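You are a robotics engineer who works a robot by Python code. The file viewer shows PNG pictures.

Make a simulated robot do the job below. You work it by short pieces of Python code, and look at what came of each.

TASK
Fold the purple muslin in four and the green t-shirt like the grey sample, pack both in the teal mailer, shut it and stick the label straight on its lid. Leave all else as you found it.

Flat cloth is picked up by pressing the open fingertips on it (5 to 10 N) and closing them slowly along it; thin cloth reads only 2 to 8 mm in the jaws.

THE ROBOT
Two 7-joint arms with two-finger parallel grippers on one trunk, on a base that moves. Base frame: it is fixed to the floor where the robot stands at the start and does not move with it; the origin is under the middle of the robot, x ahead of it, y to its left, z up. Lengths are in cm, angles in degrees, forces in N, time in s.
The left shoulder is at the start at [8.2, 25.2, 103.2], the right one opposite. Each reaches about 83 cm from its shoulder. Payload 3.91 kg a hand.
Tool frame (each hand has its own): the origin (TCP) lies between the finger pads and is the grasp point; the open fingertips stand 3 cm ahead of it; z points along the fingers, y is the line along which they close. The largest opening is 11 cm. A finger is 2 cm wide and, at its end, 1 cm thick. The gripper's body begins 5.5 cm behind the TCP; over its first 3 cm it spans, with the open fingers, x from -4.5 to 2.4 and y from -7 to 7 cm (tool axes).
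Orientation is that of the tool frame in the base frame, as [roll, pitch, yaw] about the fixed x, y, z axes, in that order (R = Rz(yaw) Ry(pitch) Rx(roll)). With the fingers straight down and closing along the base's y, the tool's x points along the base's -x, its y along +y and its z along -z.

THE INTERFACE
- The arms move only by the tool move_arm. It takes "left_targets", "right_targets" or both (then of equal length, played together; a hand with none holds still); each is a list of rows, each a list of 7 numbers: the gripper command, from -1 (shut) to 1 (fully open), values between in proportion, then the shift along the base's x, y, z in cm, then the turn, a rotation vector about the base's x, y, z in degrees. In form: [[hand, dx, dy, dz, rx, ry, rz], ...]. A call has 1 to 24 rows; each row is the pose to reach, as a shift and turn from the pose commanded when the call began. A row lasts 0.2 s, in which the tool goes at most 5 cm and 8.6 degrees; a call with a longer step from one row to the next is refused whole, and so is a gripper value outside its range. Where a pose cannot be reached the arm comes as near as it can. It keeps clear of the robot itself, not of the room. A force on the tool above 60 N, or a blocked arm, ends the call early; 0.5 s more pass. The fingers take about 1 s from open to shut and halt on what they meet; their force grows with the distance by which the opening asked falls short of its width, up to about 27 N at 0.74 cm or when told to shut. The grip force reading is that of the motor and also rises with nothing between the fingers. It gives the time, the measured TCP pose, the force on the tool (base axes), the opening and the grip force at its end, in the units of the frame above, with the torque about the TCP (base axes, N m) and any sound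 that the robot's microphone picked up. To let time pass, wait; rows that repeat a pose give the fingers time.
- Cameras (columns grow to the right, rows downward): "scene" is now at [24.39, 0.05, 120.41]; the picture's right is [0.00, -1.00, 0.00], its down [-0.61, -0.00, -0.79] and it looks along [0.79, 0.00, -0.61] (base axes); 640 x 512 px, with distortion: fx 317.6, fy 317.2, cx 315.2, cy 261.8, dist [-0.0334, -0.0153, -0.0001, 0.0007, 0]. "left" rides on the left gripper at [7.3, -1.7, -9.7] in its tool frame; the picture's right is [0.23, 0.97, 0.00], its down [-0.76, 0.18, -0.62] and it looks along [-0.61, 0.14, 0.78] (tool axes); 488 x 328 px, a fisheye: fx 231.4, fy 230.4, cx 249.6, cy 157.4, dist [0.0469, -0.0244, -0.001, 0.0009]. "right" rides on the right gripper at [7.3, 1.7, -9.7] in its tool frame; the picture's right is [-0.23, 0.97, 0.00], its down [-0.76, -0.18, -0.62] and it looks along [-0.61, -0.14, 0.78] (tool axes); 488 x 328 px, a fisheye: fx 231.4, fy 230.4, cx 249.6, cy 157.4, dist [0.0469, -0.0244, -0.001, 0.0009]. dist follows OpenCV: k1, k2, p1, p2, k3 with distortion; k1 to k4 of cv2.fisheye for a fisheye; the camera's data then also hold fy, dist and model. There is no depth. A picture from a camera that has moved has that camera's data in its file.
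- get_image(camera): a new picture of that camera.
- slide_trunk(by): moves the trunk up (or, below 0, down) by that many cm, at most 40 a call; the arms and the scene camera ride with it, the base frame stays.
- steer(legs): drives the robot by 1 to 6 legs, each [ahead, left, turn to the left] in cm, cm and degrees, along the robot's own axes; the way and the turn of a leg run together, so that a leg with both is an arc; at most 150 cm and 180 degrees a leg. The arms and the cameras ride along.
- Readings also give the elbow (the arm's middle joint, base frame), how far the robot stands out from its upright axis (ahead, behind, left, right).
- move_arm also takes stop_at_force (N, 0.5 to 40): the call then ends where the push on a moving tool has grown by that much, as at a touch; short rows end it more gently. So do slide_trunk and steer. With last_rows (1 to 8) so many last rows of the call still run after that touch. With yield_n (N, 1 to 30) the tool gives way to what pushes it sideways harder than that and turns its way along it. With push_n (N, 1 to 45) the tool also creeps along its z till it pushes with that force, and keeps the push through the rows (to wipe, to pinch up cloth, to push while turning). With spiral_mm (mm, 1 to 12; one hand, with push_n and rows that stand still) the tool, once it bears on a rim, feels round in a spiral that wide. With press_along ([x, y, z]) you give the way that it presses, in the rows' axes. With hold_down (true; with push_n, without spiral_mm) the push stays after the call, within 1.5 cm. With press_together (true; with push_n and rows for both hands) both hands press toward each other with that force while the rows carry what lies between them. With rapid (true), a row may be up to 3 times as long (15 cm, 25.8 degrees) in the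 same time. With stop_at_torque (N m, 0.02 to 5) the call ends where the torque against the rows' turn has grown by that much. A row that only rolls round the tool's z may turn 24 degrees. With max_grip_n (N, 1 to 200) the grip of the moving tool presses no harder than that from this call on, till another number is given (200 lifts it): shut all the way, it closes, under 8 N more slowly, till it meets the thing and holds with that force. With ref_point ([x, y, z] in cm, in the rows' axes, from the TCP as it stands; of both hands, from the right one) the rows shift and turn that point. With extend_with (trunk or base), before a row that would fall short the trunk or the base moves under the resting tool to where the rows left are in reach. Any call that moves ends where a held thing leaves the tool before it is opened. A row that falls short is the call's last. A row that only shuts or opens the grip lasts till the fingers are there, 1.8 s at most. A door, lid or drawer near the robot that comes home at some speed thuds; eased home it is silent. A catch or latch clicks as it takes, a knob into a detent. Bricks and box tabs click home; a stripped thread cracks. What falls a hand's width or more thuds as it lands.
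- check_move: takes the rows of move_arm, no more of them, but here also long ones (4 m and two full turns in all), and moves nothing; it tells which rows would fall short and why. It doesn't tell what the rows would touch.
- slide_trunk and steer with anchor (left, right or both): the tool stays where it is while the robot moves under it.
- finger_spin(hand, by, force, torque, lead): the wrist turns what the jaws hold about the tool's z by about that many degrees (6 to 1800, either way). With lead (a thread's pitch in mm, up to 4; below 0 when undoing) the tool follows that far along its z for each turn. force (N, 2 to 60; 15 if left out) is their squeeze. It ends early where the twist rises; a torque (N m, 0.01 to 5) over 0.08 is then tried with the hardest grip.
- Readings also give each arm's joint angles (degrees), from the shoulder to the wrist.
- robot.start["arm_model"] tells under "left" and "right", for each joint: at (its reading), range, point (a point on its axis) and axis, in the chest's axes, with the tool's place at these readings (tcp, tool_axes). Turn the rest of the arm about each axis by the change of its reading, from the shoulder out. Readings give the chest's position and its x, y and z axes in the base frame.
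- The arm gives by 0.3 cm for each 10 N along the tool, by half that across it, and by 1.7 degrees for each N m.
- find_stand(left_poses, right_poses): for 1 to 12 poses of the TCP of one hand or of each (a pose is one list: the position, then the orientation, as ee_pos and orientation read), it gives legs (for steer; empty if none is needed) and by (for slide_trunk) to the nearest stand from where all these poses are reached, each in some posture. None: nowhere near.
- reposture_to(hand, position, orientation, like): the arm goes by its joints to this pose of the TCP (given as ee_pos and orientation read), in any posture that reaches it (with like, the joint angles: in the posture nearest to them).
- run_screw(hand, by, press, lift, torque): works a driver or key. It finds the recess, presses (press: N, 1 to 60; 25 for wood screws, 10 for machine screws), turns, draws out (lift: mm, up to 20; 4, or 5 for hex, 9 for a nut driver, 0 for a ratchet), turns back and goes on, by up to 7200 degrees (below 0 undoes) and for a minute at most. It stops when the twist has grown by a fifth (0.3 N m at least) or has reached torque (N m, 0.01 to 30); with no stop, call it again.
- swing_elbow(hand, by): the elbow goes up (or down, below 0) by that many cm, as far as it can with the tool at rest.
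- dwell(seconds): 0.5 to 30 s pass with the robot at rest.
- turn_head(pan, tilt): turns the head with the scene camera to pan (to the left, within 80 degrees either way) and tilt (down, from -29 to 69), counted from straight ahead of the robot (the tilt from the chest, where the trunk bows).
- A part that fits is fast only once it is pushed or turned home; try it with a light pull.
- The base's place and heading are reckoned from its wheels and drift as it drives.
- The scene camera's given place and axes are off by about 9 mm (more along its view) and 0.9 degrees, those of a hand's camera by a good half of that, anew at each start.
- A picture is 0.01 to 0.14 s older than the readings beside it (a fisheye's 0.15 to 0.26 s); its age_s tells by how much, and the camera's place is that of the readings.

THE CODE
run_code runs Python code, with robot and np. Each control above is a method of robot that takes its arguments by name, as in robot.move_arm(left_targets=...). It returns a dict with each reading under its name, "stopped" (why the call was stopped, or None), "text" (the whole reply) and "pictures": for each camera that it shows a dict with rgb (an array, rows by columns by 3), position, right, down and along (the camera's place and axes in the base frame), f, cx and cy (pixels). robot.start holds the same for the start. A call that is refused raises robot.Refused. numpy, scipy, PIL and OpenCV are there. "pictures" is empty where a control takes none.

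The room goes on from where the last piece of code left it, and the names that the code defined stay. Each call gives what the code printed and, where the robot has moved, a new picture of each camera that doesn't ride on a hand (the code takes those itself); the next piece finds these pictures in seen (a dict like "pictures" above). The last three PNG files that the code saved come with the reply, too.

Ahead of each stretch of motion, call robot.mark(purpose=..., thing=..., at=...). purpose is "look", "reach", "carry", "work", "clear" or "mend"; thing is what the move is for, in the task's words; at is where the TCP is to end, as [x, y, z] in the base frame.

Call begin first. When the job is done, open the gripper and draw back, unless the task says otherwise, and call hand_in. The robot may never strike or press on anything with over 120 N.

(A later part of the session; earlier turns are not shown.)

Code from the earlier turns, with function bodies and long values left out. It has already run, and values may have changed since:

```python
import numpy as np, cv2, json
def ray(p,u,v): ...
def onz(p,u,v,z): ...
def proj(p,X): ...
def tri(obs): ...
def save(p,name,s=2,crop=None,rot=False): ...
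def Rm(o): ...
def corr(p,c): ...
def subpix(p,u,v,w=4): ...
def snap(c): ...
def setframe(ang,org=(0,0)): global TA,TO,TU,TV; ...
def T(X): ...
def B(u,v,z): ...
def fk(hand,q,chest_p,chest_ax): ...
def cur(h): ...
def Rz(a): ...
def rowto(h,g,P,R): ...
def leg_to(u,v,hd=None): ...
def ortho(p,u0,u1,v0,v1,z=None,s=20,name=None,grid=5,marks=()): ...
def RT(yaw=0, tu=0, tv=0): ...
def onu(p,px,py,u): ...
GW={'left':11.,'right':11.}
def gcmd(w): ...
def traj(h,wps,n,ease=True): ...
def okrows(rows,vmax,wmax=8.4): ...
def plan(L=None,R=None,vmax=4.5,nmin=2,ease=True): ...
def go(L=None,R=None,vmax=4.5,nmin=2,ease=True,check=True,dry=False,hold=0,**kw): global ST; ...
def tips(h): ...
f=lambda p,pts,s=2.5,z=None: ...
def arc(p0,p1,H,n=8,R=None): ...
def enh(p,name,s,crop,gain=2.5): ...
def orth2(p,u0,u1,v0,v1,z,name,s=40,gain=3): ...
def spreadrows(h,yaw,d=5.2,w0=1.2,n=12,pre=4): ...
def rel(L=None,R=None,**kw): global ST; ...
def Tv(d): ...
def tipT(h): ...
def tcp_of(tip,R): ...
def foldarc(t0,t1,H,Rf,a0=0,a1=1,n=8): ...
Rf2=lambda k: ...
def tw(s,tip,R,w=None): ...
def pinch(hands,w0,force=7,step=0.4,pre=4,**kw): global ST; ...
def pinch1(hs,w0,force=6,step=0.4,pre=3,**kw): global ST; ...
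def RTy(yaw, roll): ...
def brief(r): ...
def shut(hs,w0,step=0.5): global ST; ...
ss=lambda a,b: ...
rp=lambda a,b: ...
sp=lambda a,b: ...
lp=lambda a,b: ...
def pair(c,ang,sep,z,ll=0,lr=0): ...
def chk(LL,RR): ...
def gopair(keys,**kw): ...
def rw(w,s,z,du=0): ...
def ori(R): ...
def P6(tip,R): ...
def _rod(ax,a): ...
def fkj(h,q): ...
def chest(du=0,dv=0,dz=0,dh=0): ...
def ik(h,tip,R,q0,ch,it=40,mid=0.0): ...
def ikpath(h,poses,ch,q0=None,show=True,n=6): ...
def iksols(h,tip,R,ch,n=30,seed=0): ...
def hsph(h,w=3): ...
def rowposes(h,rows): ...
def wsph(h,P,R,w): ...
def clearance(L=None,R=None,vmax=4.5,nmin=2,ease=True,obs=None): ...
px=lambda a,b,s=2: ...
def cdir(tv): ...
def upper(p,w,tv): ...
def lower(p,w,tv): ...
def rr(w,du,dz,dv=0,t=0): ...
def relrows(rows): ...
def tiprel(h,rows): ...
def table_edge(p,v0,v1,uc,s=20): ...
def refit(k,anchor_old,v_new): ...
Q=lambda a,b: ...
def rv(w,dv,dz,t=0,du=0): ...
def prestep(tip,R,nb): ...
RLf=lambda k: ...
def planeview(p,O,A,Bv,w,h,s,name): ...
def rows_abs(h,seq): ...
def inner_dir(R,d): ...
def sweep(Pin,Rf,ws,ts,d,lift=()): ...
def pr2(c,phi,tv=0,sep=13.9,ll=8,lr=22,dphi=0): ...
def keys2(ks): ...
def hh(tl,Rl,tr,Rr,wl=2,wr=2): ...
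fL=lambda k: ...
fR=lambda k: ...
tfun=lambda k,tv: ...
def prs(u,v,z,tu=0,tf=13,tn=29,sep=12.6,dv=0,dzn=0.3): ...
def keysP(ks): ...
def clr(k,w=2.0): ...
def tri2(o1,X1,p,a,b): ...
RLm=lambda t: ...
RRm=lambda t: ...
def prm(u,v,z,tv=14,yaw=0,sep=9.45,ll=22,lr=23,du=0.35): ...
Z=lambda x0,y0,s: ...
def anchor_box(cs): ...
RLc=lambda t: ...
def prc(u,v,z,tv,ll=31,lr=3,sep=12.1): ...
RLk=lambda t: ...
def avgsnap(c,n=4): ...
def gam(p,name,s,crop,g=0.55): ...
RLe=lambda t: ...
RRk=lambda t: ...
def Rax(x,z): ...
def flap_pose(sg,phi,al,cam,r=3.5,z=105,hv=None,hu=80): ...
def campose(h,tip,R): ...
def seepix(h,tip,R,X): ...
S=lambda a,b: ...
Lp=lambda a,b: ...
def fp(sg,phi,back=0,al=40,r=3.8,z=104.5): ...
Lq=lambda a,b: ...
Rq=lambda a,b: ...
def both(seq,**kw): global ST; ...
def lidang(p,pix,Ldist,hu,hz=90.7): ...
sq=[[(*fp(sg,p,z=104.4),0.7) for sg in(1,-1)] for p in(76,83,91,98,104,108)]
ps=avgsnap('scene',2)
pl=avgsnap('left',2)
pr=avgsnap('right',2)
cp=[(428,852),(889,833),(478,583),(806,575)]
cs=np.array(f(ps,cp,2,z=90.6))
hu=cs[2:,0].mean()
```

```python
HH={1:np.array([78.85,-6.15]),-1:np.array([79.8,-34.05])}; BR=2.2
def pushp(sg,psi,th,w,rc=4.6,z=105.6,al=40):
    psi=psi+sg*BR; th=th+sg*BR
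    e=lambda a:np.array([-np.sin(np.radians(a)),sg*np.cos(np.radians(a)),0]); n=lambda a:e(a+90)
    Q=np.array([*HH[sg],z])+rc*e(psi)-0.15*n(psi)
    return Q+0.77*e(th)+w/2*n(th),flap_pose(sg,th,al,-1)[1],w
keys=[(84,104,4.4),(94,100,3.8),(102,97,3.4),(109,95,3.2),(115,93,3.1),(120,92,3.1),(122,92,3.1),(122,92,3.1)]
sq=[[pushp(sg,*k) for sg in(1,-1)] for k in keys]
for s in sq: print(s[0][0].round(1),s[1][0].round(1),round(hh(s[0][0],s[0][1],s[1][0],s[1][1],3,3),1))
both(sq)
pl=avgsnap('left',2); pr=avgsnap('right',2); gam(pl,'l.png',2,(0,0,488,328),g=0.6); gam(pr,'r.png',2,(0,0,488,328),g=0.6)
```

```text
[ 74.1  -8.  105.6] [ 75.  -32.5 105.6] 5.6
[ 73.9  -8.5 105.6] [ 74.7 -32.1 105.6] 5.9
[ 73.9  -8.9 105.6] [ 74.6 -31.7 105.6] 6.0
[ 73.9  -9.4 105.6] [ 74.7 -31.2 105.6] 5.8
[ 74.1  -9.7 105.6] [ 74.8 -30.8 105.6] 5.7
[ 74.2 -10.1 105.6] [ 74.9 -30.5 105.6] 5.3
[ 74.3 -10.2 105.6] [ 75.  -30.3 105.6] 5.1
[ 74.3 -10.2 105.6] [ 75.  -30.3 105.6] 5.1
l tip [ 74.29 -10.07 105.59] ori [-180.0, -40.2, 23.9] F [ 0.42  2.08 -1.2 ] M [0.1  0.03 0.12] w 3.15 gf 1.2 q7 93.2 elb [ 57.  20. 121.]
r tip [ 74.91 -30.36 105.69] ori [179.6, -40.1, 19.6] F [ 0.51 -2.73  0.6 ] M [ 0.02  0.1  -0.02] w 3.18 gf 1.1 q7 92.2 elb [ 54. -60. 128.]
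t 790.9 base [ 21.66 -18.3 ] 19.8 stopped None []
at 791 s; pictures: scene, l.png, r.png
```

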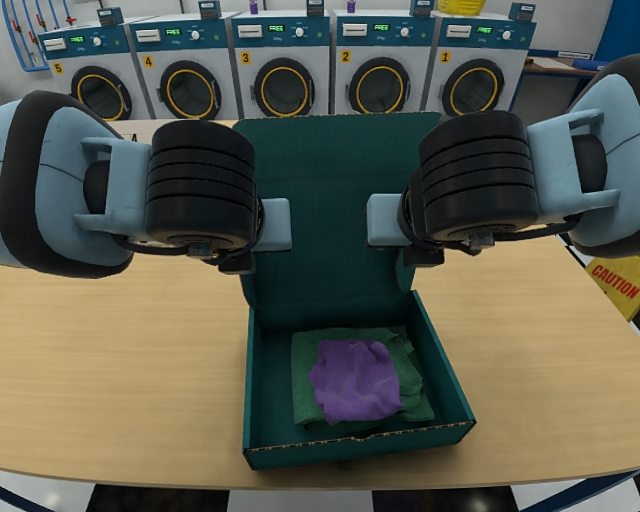

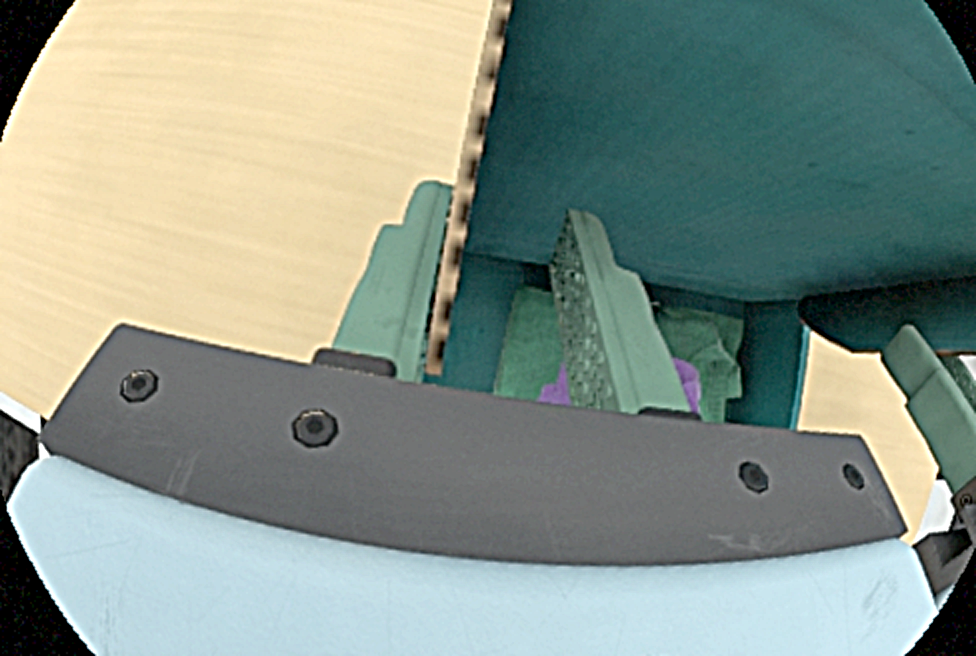

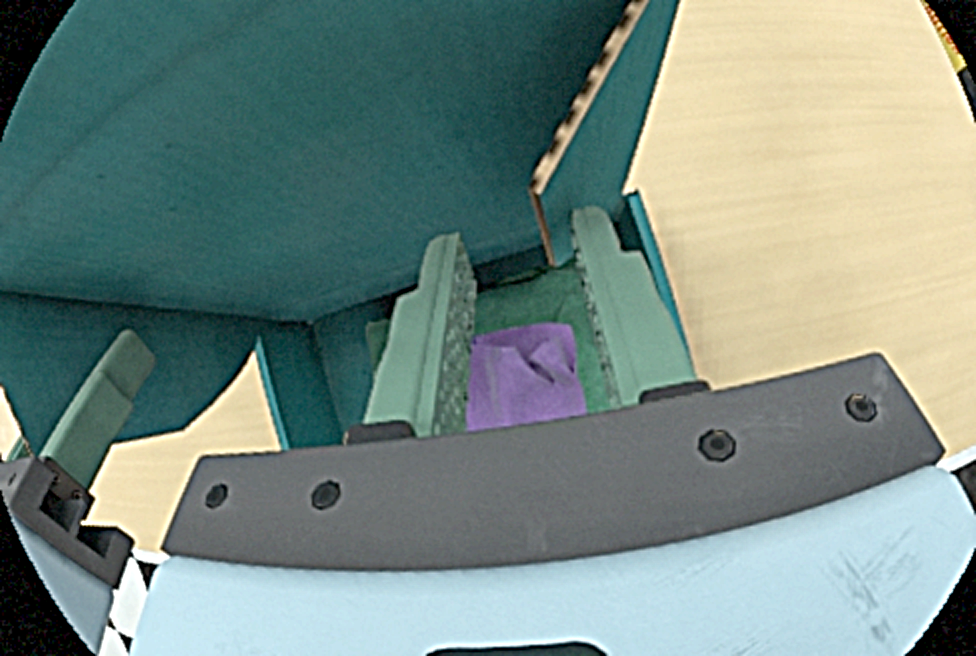

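```python
ps=avgsnap('scene',3); save(ps,'s.png',3,(170,90,520,490))
print('L top edge',[T(onz(pl,*px(*a),z)).round(2) for a,z in(((503,3),112),((436,370),110.3))],'R top edge',[T(onz(pr,*px(*a),z)).round(2) for a,z in(((640,3),111.6),((536,192),110.2))])
print('R wall corner',T(onz(pr,*px(636,192),90.6)).round(2),'R flap low corner',T(onz(pr,*px(552,262),101)).round(2))
```

```text
L top edge [array([ 76.26,  -8.54, 112.  ]), array([ 70.07,  -9.14, 110.3 ])] R top edge [array([ 78.57, -34.08, 111.6 ]), array([ 75.29, -31.13, 110.2 ])]
R wall corner [ 79.93 -37.37  90.6 ] R flap low corner [ 75.03 -31.16 101.  ]
at 791 s; pictures: s.png
```

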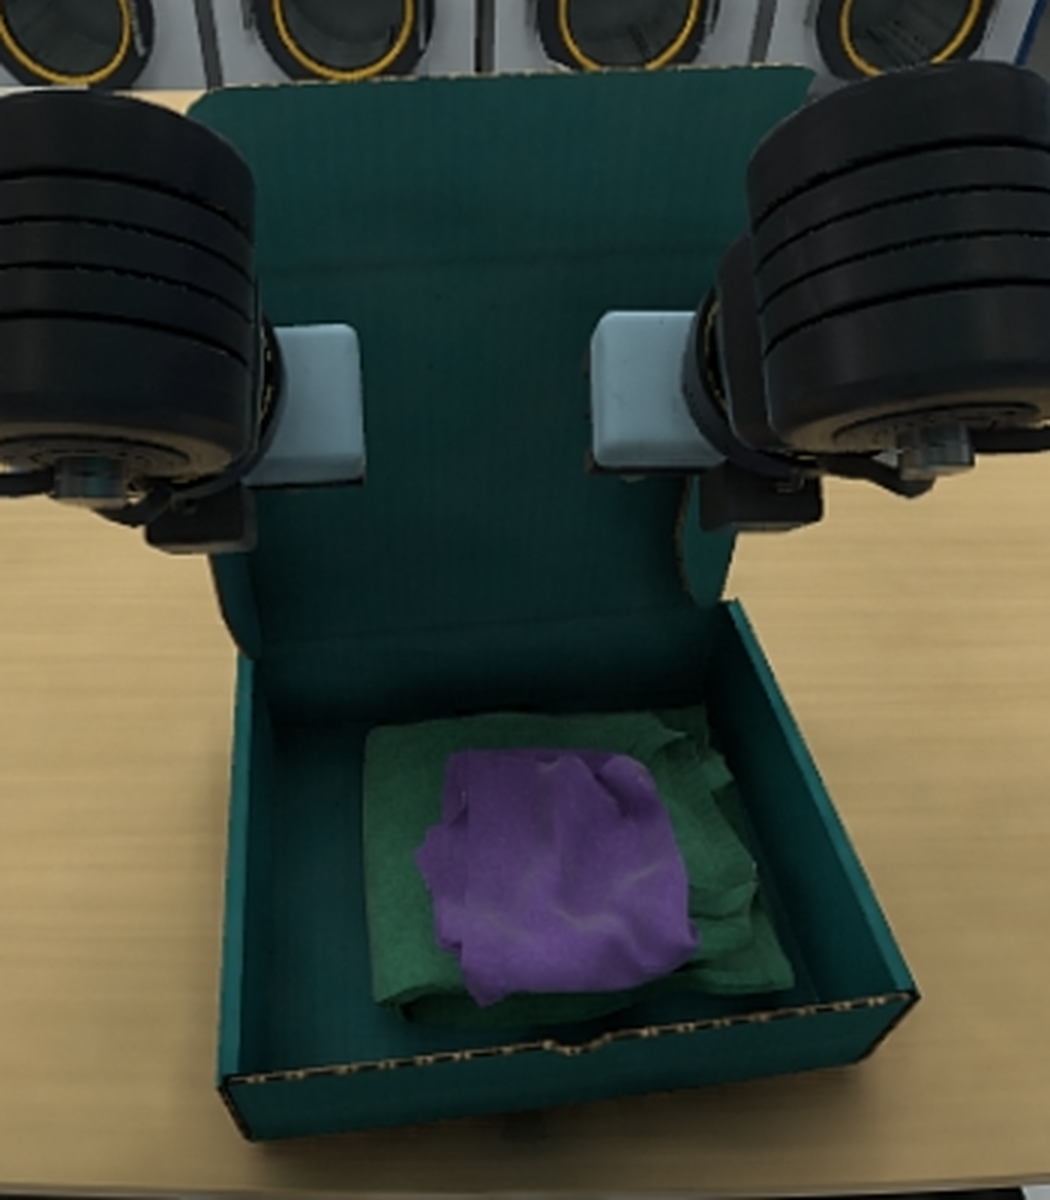

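```python
S3=lambda a,b:(170+(a-1.5)/3,90+(b-1.5)/3)
cs=np.array([T(onz(ps,*S3(*a),90.6)) for a in((220,1077),(918,993),(736,600))]); print(cs.round(2),'rot',np.degrees(np.arctan2(cs[1,0]-cs[0,0],cs[0,1]-cs[1,1])))
robot.mark(purpose='mend',thing='teal mailer',at=list(map(float,B(74,-35,108))))
RL95=flap_pose(1,95,40,-1)[1]; RR=lambda th:flap_pose(-1,th,40,-1)[1]
sq=[[((73.9,-9.7,105.4),RL95,2.3),((74.6,-30.9,105.6),RR(90),3.8)],
    [((73.6,-9.2,105.2),RL95,1.3),((74.4,-31.7,105.5),RR(92),4.6)],
    [((73.5,-8.85,105.1),RL95,0.7),((74.3,-32.6,105.4),RR(95),5.2)],
    [((73.5,-8.8,105.1),RL95,0.6),((74.5,-33.5,105.3),RR(98),5.5)],
    [((73.5,-8.8,105.1),RL95,0.6),((74.8,-34.2,105.2),RR(100),5.5)]]
both(sq)
ps=avgsnap('scene',3); save(ps,'s.png',3,(170,90,520,490)); pl=avgsnap('left',2); pr=avgsnap('right',2); gam(pl,'l.png',2,(0,0,488,328),g=0.6); gam(pr,'r.png',2,(0,0,488,328),g=0.6)
```

```text
[[ 53.77  -9.92  90.6 ]
 [ 56.92 -39.32  90.6 ]
 [ 79.84 -36.56  90.6 ]] rot 6.117188087429025
l tip [ 73.55  -8.89 105.07] ori [-180.0, -39.7, 24.5] F [ 0.06 -0.13 -0.5 ] M [ 0.07 -0.02  0.05] w 0.63 gf 0.8 q7 93.9 elb [ 57.  21. 121.]
r tip [ 74.87 -34.2  105.11] ori [-179.9, -39.7, 9.8] F [ 0.46 -0.8   0.  ] M [0.01 0.04 0.02] w 5.51 gf 0.6 q7 98.3 elb [ 53. -61. 128.]
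t 792.6 base [ 21.66 -18.3 ] 19.8 stopped None []
at 793 s; pictures: scene, s.png, l.png, r.png
```

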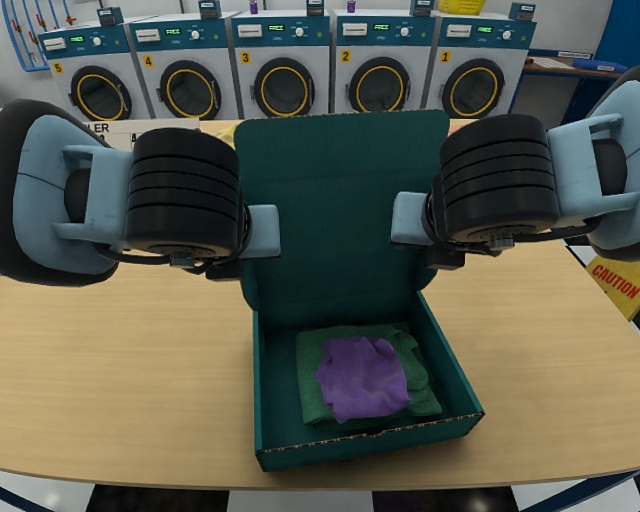

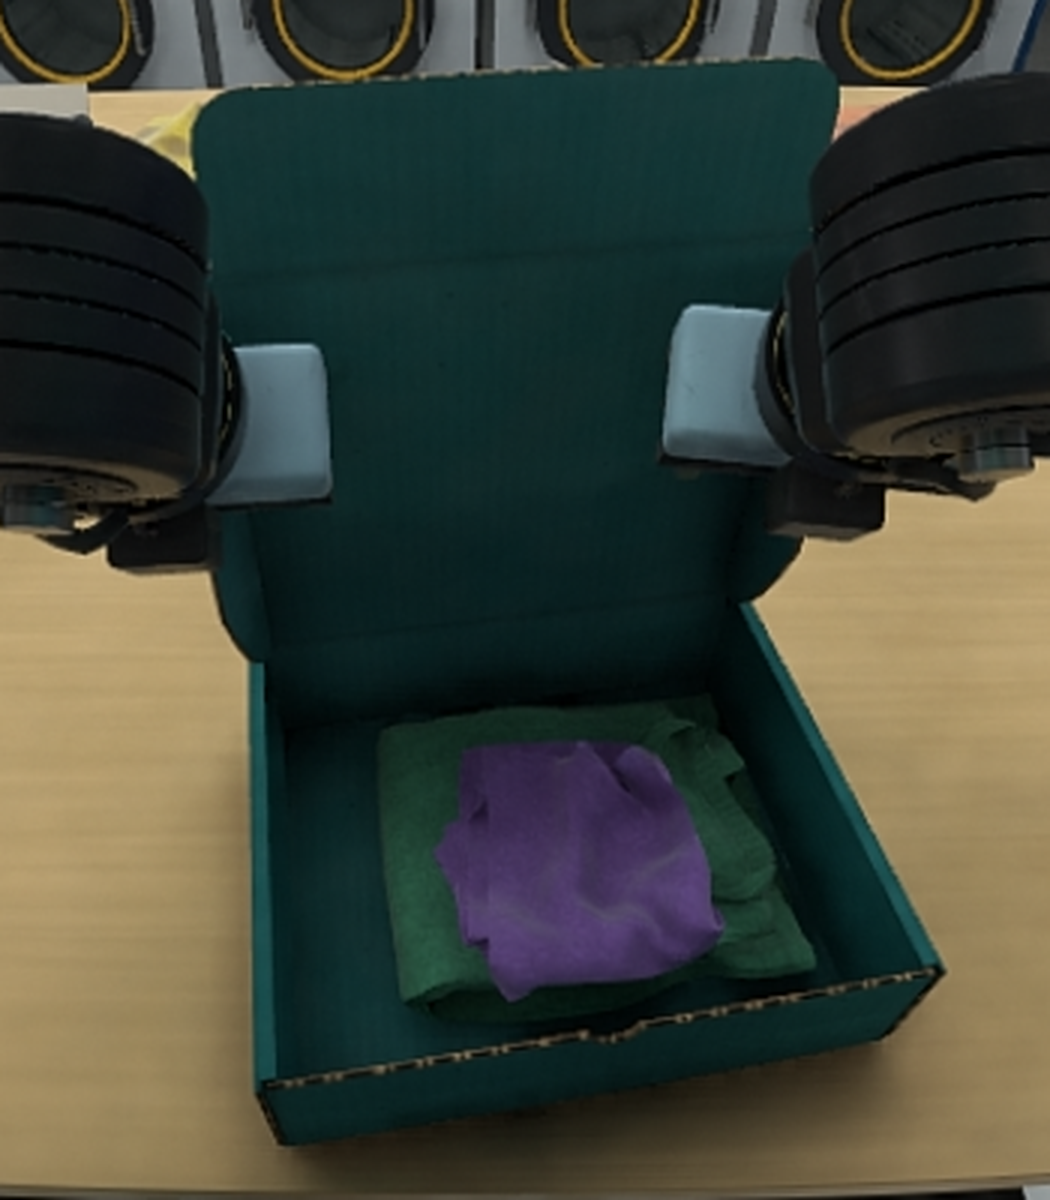

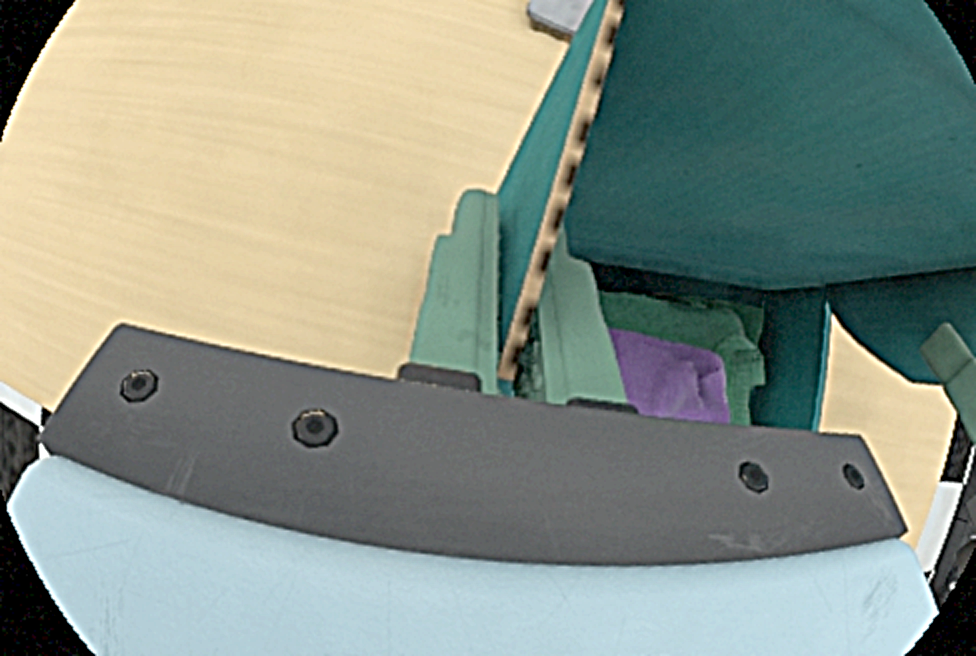

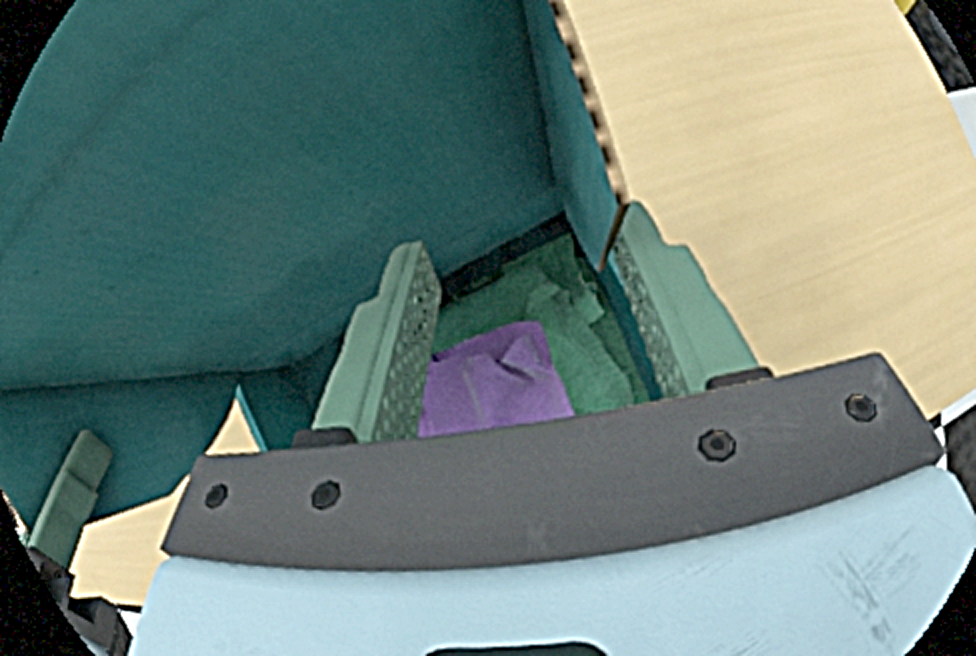

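```python
cs=np.array([T(onz(ps,*S3(*a),90.6)) for a in((256,1082),(946,968))]); print(cs.round(2),'rot',np.degrees(np.arctan2(cs[1,0]-cs[0,0],cs[0,1]-cs[1,1])))
a=[T(onz(pl,*px(*a),z)).round(2) for a,z in(((613,3),111.9),((507,375),110.2))]; b=[T(onz(pr,*px(*a),z)).round(2) for a,z in(((560,3),111.6),((622,203),110.2),((603,270),101))]
print(a,b); d=a[1]-a[0]; print('L',90+np.degrees(np.arctan2(-d[1],-d[0]))); d=b[1]-b[0]; print('R',90+np.degrees(np.arctan2(d[1],-d[0])))
print('R foot',T(onz(pr,*px(566,212),90.7)).round(2),'L foot',T(onz(pl,*px(572,258),90.7)).round(2),'BR by L',T(onz(pl,*px(829,287),90.6)).round(2),'BL by R',T(onz(pr,*px(238,385),90.6)).round(2))
print([T(x).round(2) for x in tips('right')])
```

```text
[[ 53.63 -11.45  90.6 ]
 [ 57.97 -40.88  90.6 ]] rot 8.38543411269244
[array([ 76.05,  -9.09, 111.9 ]), array([ 69.62,  -9.21, 110.2 ])] [array([ 78.04, -36.83, 111.6 ]), array([ 74.19, -36.55, 110.2 ]), array([ 73.77, -36.75, 101.  ])]
L 91.06915948480523
R 94.15964229371265
R foot [ 78.73 -37.08  90.7 ] L foot [ 75.96 -15.08  90.7 ] BR by L [ 80.49 -37.17  90.6 ] BL by R [ 76.01 -10.24  90.6 ]
[array([ 76.09, -31.62, 105.75]), array([ 74.58, -31.36, 104.48]), array([ 75.16, -37.05, 105.75]), array([ 73.64, -36.78, 104.47])]
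at 793 s; pictures: none, as the robot has not moved
```

```python
sq=[((74.9,-34.8,105.1),RR(98),5.4),((76.2,-35.5,104.9),RR(95),4.6),((77.3,-36.2,104.8),RR(93),3.2),((77.4,-36.7,104.8),RR(93),1.8),((77.4,-36.85,104.8),RR(93),0.8),((77.4,-36.85,104.8),RR(93),0),((77.4,-36.85,104.8),RR(93),0)]
a=dict(right_targets=rows_abs('right',sq)); t=robot.check_move(**a)['text']; print(t)
if 'every' in t:
    ST=robot.move_arm(**a,max_grip_n=14); GW['right']=0; brief(ST)
ps=avgsnap('scene',3); save(ps,'s.png',3,(170,90,520,490)); pl=avgsnap('left',2); pr=avgsnap('right',2); gam(pl,'l.png',2,(0,0,488,328),g=0.6); gam(pr,'r.png',2,(0,0,488,328),g=0.6)
```

```text
every row is in reach
l tip [ 73.56  -8.96 105.1 ] ori [179.9, -39.9, 24.5] F [ 0.32 -2.66  0.  ] M [-0.06 -0.12 -0.11] w 0.7 gf 3.1 q7 94.0 elb [ 57.  21. 121.]
r tip [ 77.38 -36.72 104.76] ori [179.7, -40.1, 17.5] F [0.99 1.88 0.1 ] M [-0.19  0.01  0.25] w 0.3 gf 13.4 q7 85.2 elb [ 52. -64. 126.]
t 795.7 base [ 21.66 -18.3 ] 19.8 stopped None []
at 796 s; pictures: scene, s.png, l.png, r.png
```

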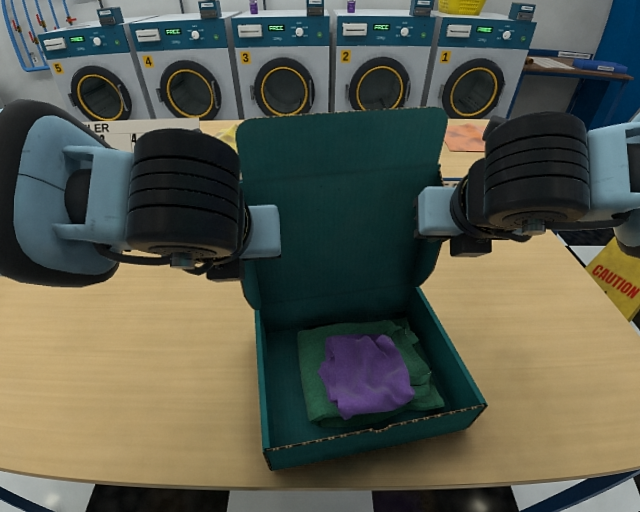

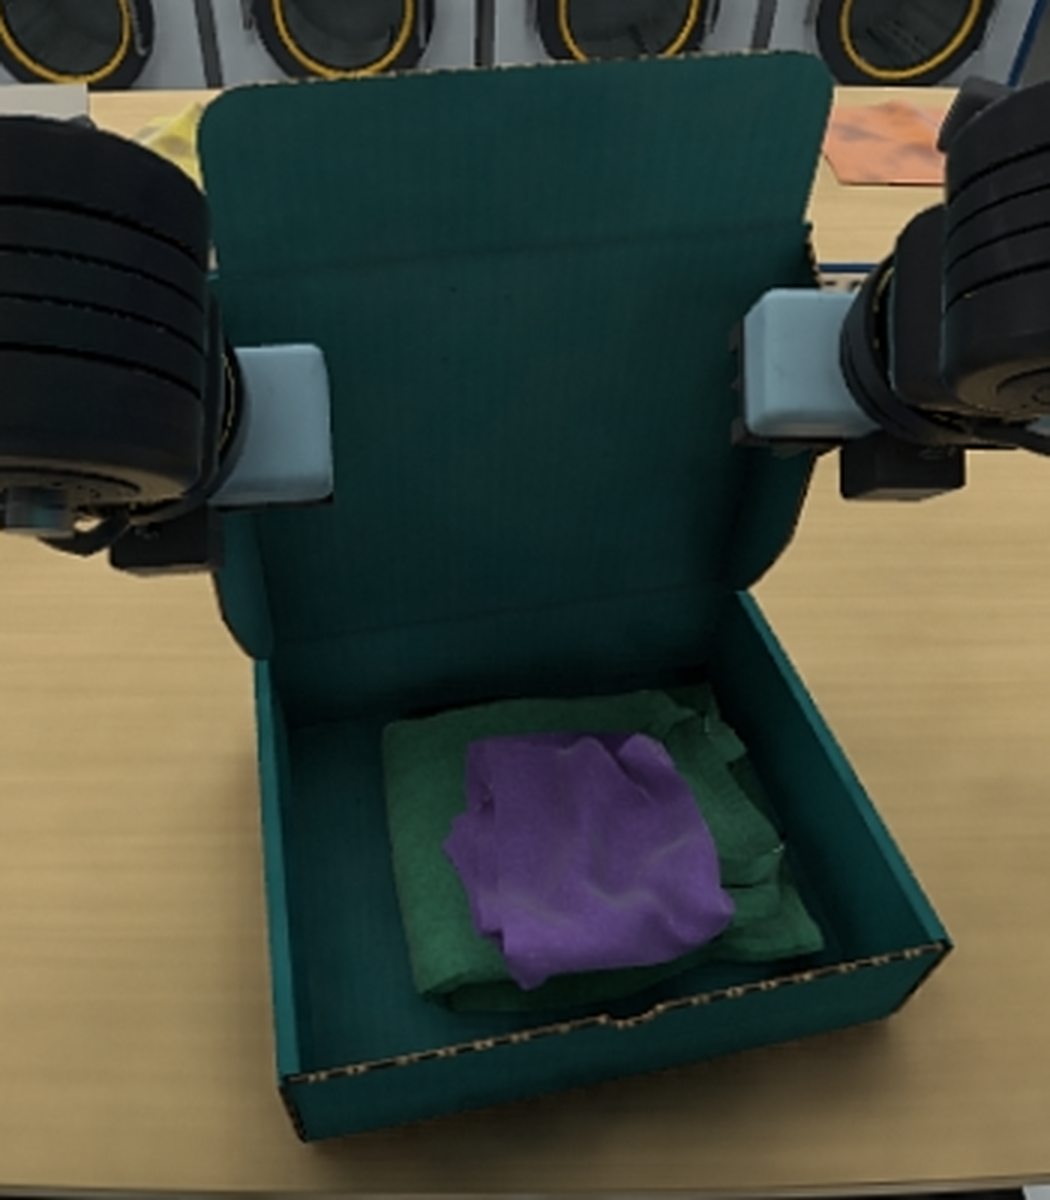

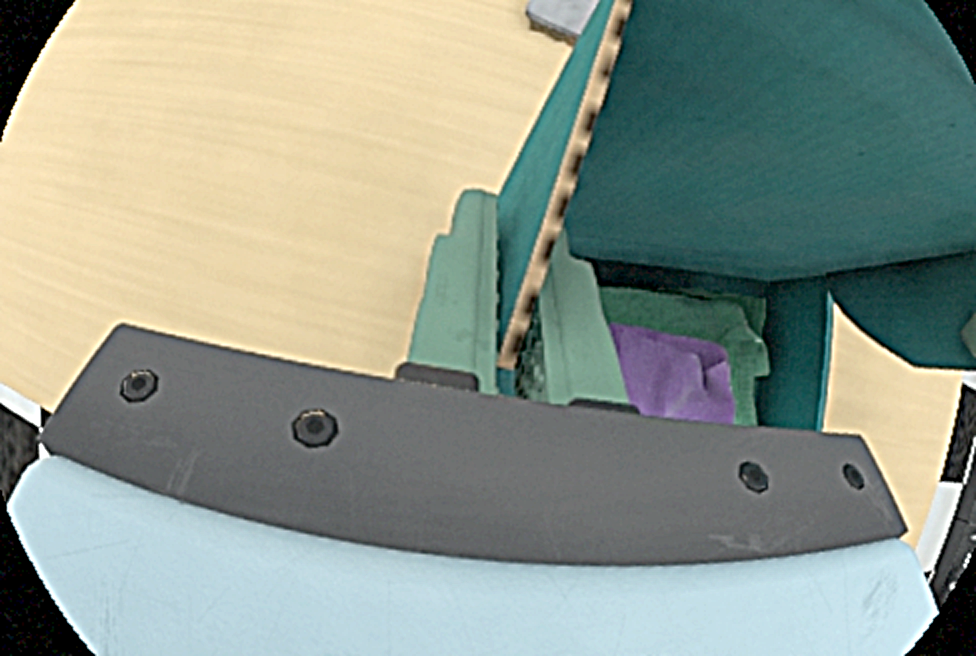

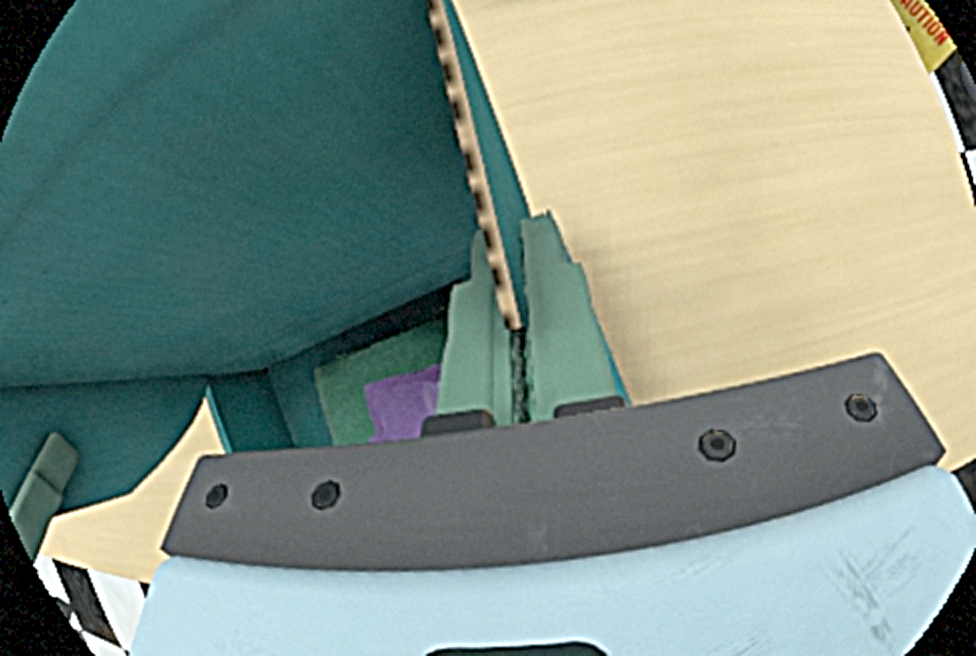

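```python
RL=lambda th:flap_pose(1,th,40,-1)[1]
def Lc(u,v,w=3.1,th=92,z=105.2): return (np.array([u-0.72,v-0.05-w/2,z]),RL(th),w)
sq=[[Lc(74.3,-8.55,1.8,94),((77.35,-36.6,104.8),RR(93.5),0)],
    [Lc(74.4,-8.6,3.1,93),((77.2,-36.3,104.8),RR(94.5),0)],
    [Lc(74.6,-8.8),((76.9,-35.8,104.8),RR(95.5),0)],
    [Lc(74.9,-9.05),((76.55,-35.2,104.8),RR(97),0)],
    [Lc(75.2,-9.3),((76.2,-34.6,104.8),RR(98),0)]]
print(round(hh(sq[-1][0][0],sq[-1][0][1],sq[-1][1][0],sq[-1][1][1],3,1),1))
both(sq)
def look3():
    global ps,pl,pr
    ps=avgsnap('scene',3); save(ps,'s.png',3,(170,90,520,490)); pl=avgsnap('left',2); pr=avgsnap('right',2); gam(pl,'l.png',2,(0,0,488,328),g=0.6); gam(pr,'r.png',2,(0,0,488,328),g=0.6)
look3()
```

```text
7.7
l tip [ 74.45 -10.62 105.13] ori [-179.5, -39.8, 22.2] F [-0.84  3.59 -0.6 ] M [ 0.17 -0.01  0.21] w 3.18 gf 2.5 q7 91.8 elb [ 58.  19. 121.]
r tip [ 76.28 -34.89 104.81] ori [179.6, -40.3, 10.9] F [ 2.17 -4.92 -0.1 ] M [-0.41  0.04 -0.19] w 0.3 gf 13.8 q7 95.7 elb [ 53. -62. 127.]
t 797.3 base [ 21.66 -18.3 ] 19.8 stopped None []
at 797 s; pictures: scene, s.png, l.png, r.png
```

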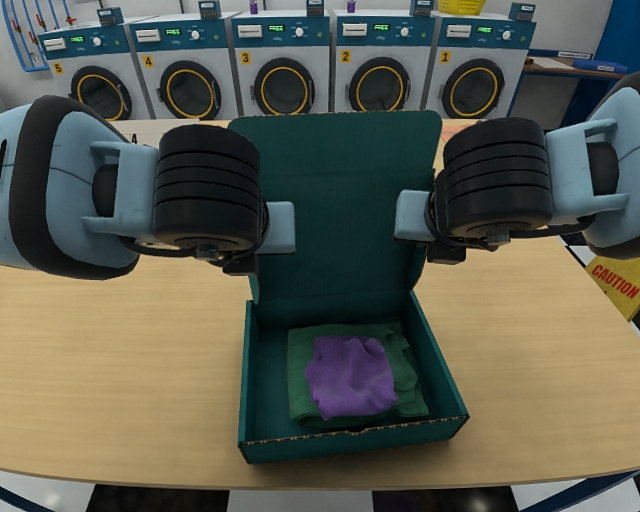

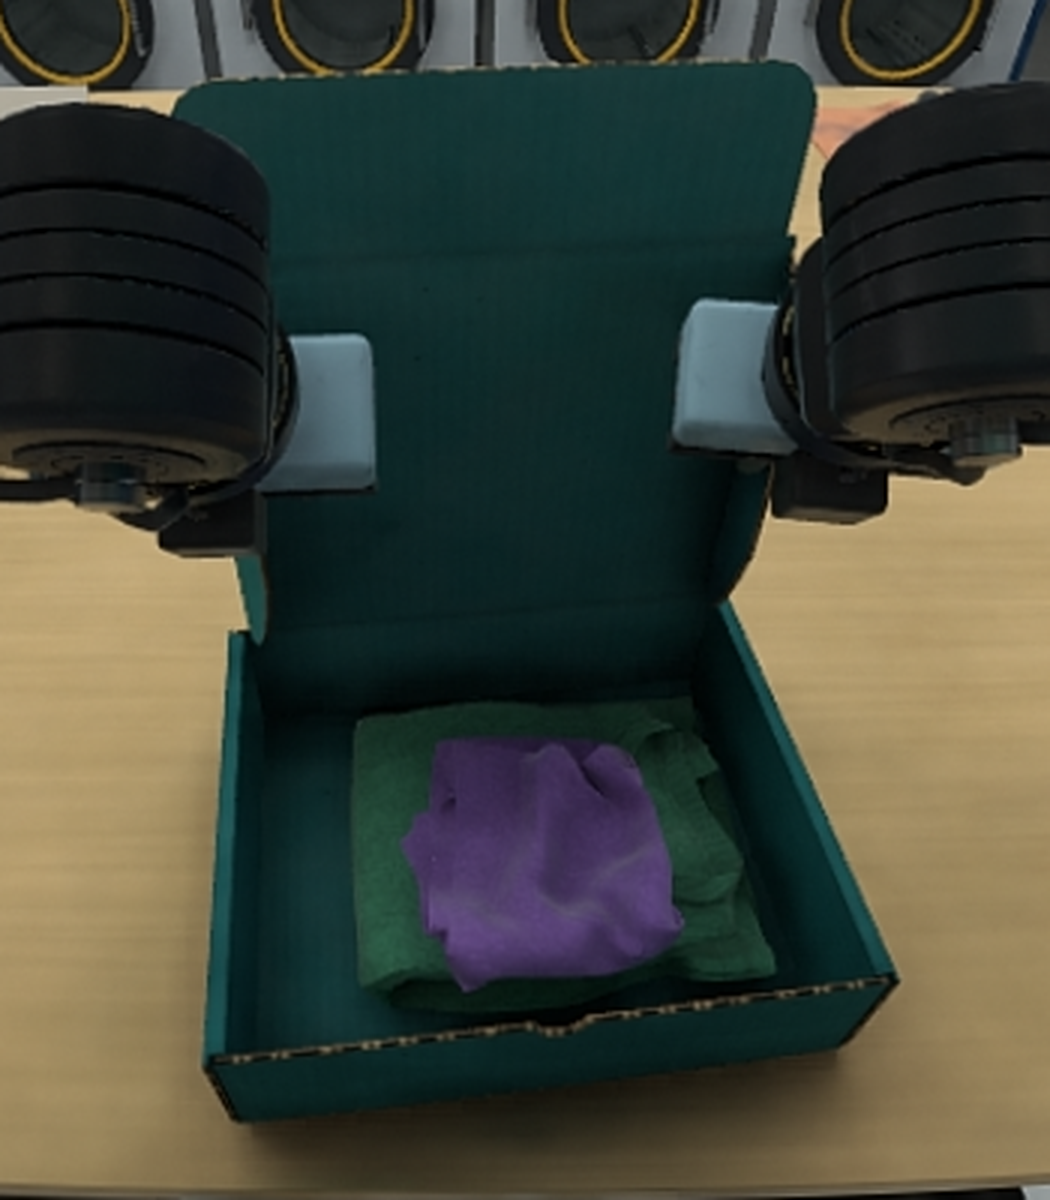

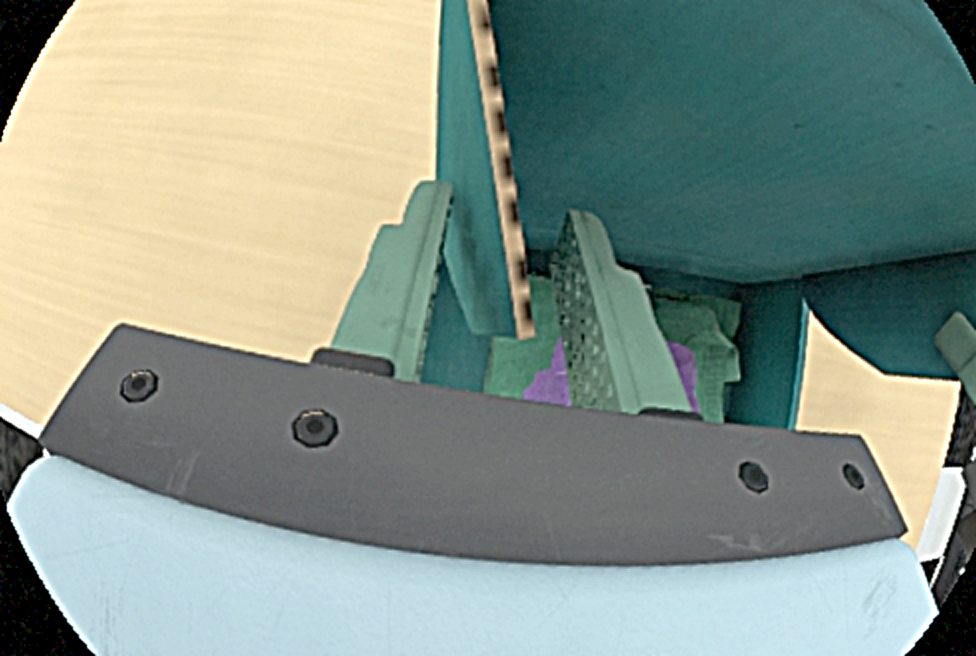

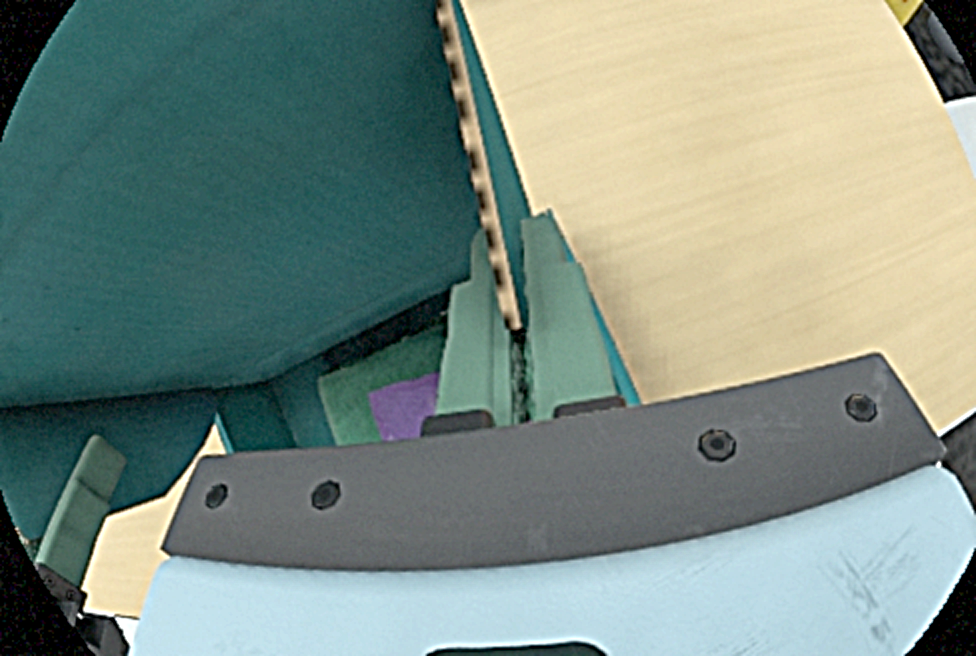

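```python
def boxrot(a,b):
    cs=np.array([T(onz(ps,*S3(*x),90.6)) for x in(a,b)]); r=np.degrees(np.arctan2(cs[1,0]-cs[0,0],cs[0,1]-cs[1,1])); print(cs.round(2),'rot',round(r,1)); return r
def flapL(a,b,za=112.0,zb=110.2):
    A=T(onz(pl,*px(*a),za));Bq=T(onz(pl,*px(*b),zb)); d=Bq-A; an=90+np.degrees(np.arctan2(-d[1],-d[0])); e=d[:2]/np.linalg.norm(d[:2]); print('L',A.round(2),Bq.round(2),round(an,1),'hinge',(Bq[:2]-7.35*e).round(2)); return an
def flapR(a,b,za=112.0,zb=110.2):
    A=T(onz(pr,*px(*a),za));Bq=T(onz(pr,*px(*b),zb)); d=Bq-A; an=90+np.degrees(np.arctan2(d[1],-d[0])); e=d[:2]/np.linalg.norm(d[:2]); print('R',A.round(2),Bq.round(2),round(an,1),'hinge',(Bq[:2]-7.35*e).round(2)); return an
r=boxrot((203,1058),(900,976)); print(flapL((478,3),(527,337))-r, flapR((443,3),(516,328))+r)
```

```text
[[ 54.49  -9.13  90.6 ]
 [ 57.67 -38.8   90.6 ]] rot 6.1
L [ 76.02  -8.83 112.  ] [ 71.22 -11.01 110.2 ] 114.4 hinge [77.91 -7.97]
R [ 79.8  -35.35 112.  ] [ 73.95 -34.46 110.2 ] 98.6 hinge [ 81.22 -35.57]
108.32594751412688 104.75788037746527
at 797 s; pictures: none, as the robot has not moved
```

```python
sq=[[Lc(75.25,-9.55,3.3),((76.15,-34.4,104.8),RR(98.5),0)],
    [Lc(75.4,-9.9,3.5),((76.0,-34.1,104.8),RR(99),0)],
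    [Lc(75.55,-10.25,3.6),((75.9,-33.85,104.8),RR(99.5),0)],
    [Lc(75.7,-10.5,3.6),((75.8,-33.6,104.8),RR(100),0)]]
print(round(hh(sq[-1][0][0],sq[-1][0][1],sq[-1][1][0],sq[-1][1][1],3,1),1))
both(sq); look3()
```

```text
5.0
l tip [ 75.   -12.57 105.26] ori [179.9, -39.8, 21.1] F [-0.32  1.49 -0.5 ] M [0.12 0.   0.12] w 3.51 gf 0.9 q7 90.8 elb [ 58.  18. 121.]
r tip [ 75.79 -33.51 104.81] ori [179.9, -40.0, 9.7] F [ 1.04 -3.03 -0.1 ] M [-0.49  0.1  -0.11] w 0.3 gf 14.2 q7 98.4 elb [ 54. -60. 128.]
t 798.7 base [ 21.66 -18.3 ] 19.8 stopped None []
at 799 s; pictures: scene, s.png, l.png, r.png
```

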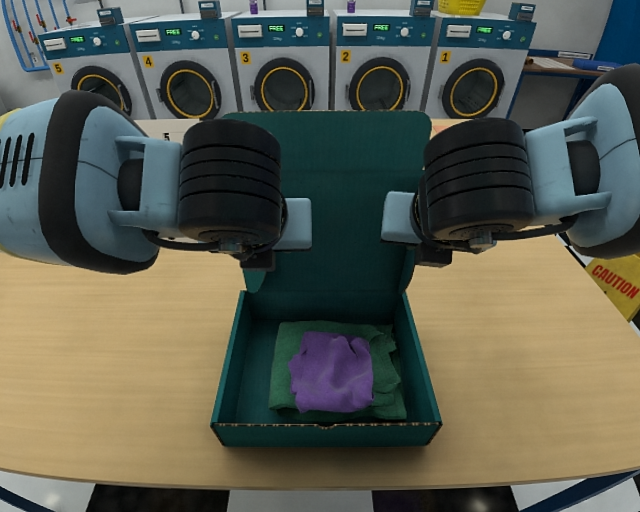

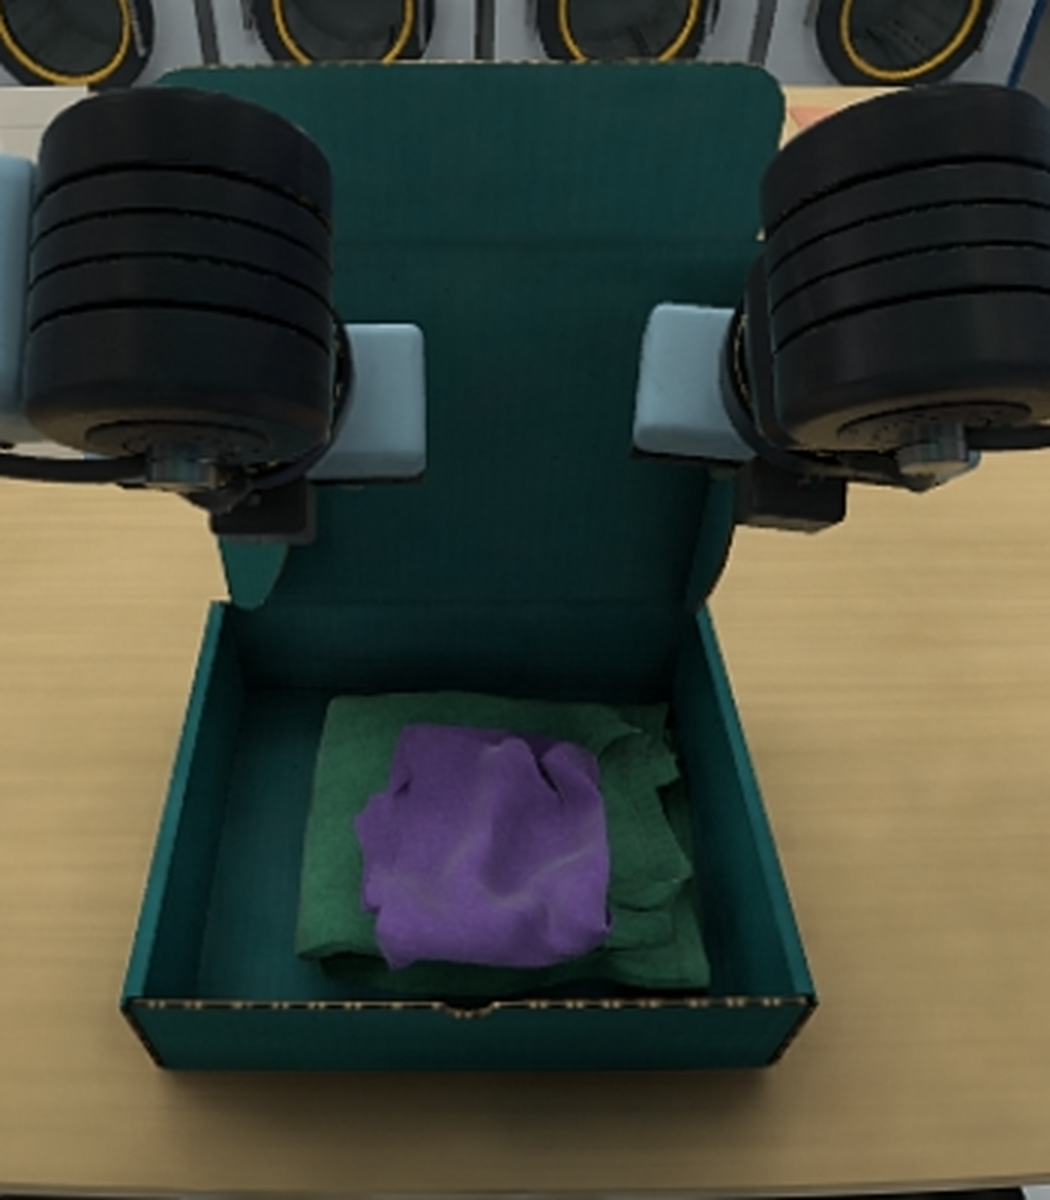

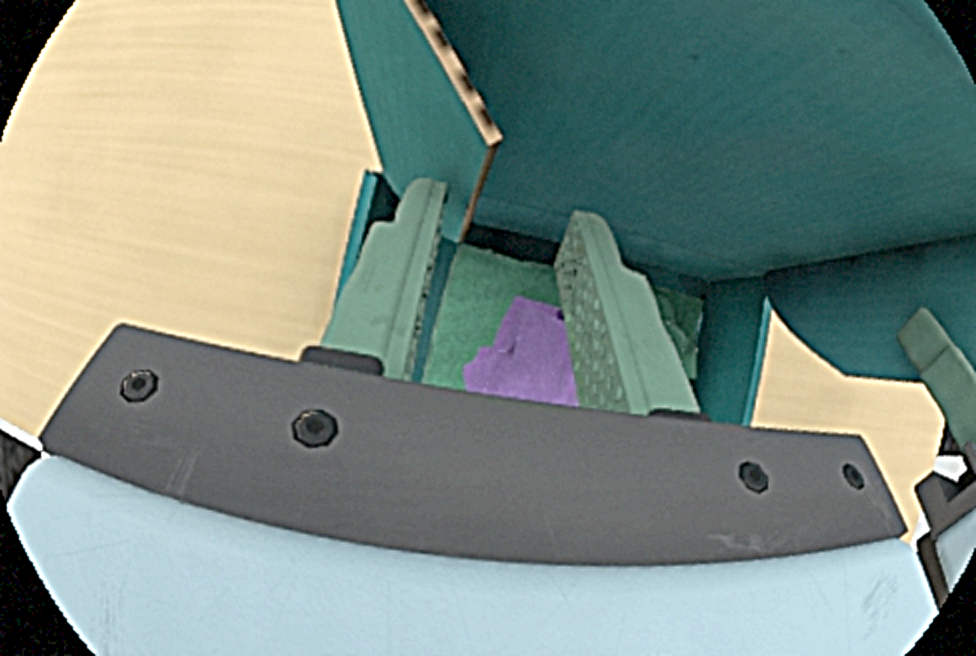

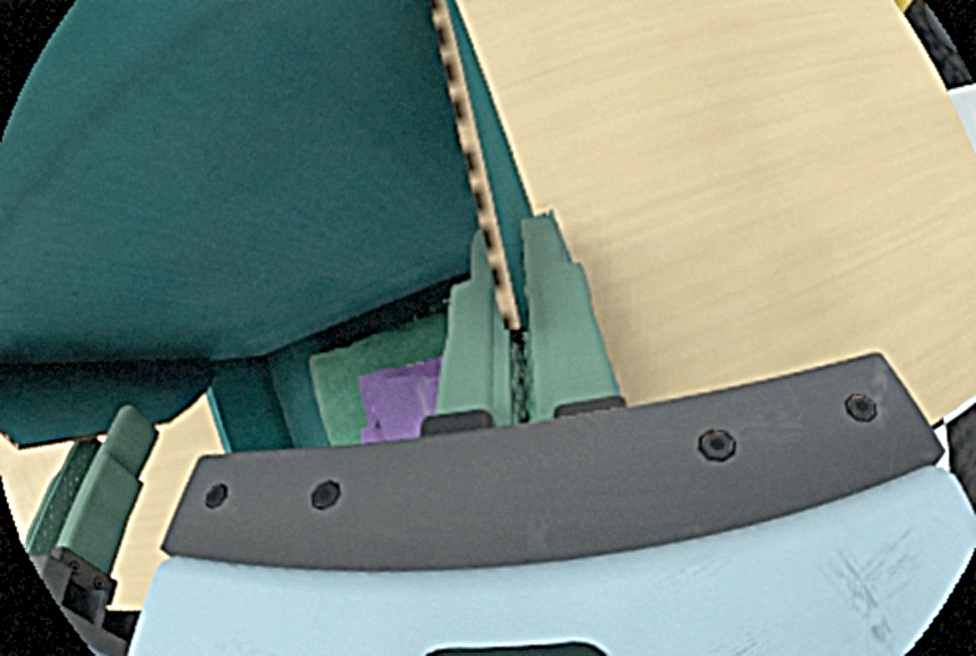

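```python
r=boxrot((121,1002),(818,1000)); print(flapL((412,3),(494,142),111.5)-r)
robot.mark(purpose='clear',thing='teal mailer',at=list(map(float,B(70,-33,112))))
sq=[[((74.8,-11.5,105.3),RL(91),4.2),((75.8,-33.5,104.8),RR(100),0)],
    [((74.2,-9.8,105.5),RL(90),5.2),((75.8,-33.5,104.8),RR(100),0)],
    [((73.6,-8.2,105.9),RL(88),6.0),((75.8,-33.5,104.8),RR(100),1.6)],
    [((73.0,-7.0,106.5),RL(86),6.0),((75.4,-33.5,105.3),RR(99),3.6)],
    [((72.0,-6.6,107.7),RL(84),6.0),((74.2,-33.5,106.7),RR(97),5.4)],
    [((70.8,-6.2,109.1),RL(82),6.0),((72.3,-33.5,109.0),RR(95),5.4)]]
both(sq,max_grip_n=200); look3()
```

```text
[[ 56.67  -5.21  90.6 ]
 [ 56.73 -34.92  90.6 ]] rot 0.1
L [ 76.83  -9.64 111.5 ] [ 75.12 -11.58 110.2 ] 138.7 hinge [79.98 -6.06]
138.57341270297005
l tip [ 70.79  -6.22 109.16] ori [179.8, -40.3, 11.9] F [ 0.17 -0.7  -0.1 ] M [0.09 0.   0.06] w 5.96 gf 0.1 q7 80.1 elb [ 53.  26. 122.]
r tip [ 72.23 -33.37 109.03] ori [-179.2, -39.9, 14.4] F [ 0.63 -0.01  0.4 ] M [-0.    0.08  0.01] w 5.37 gf 0.0 q7 94.0 elb [ 51. -62. 129.]
t 801.0 base [ 21.66 -18.3 ] 19.8 stopped None []
at 801 s; pictures: scene, s.png, l.png, r.png
```

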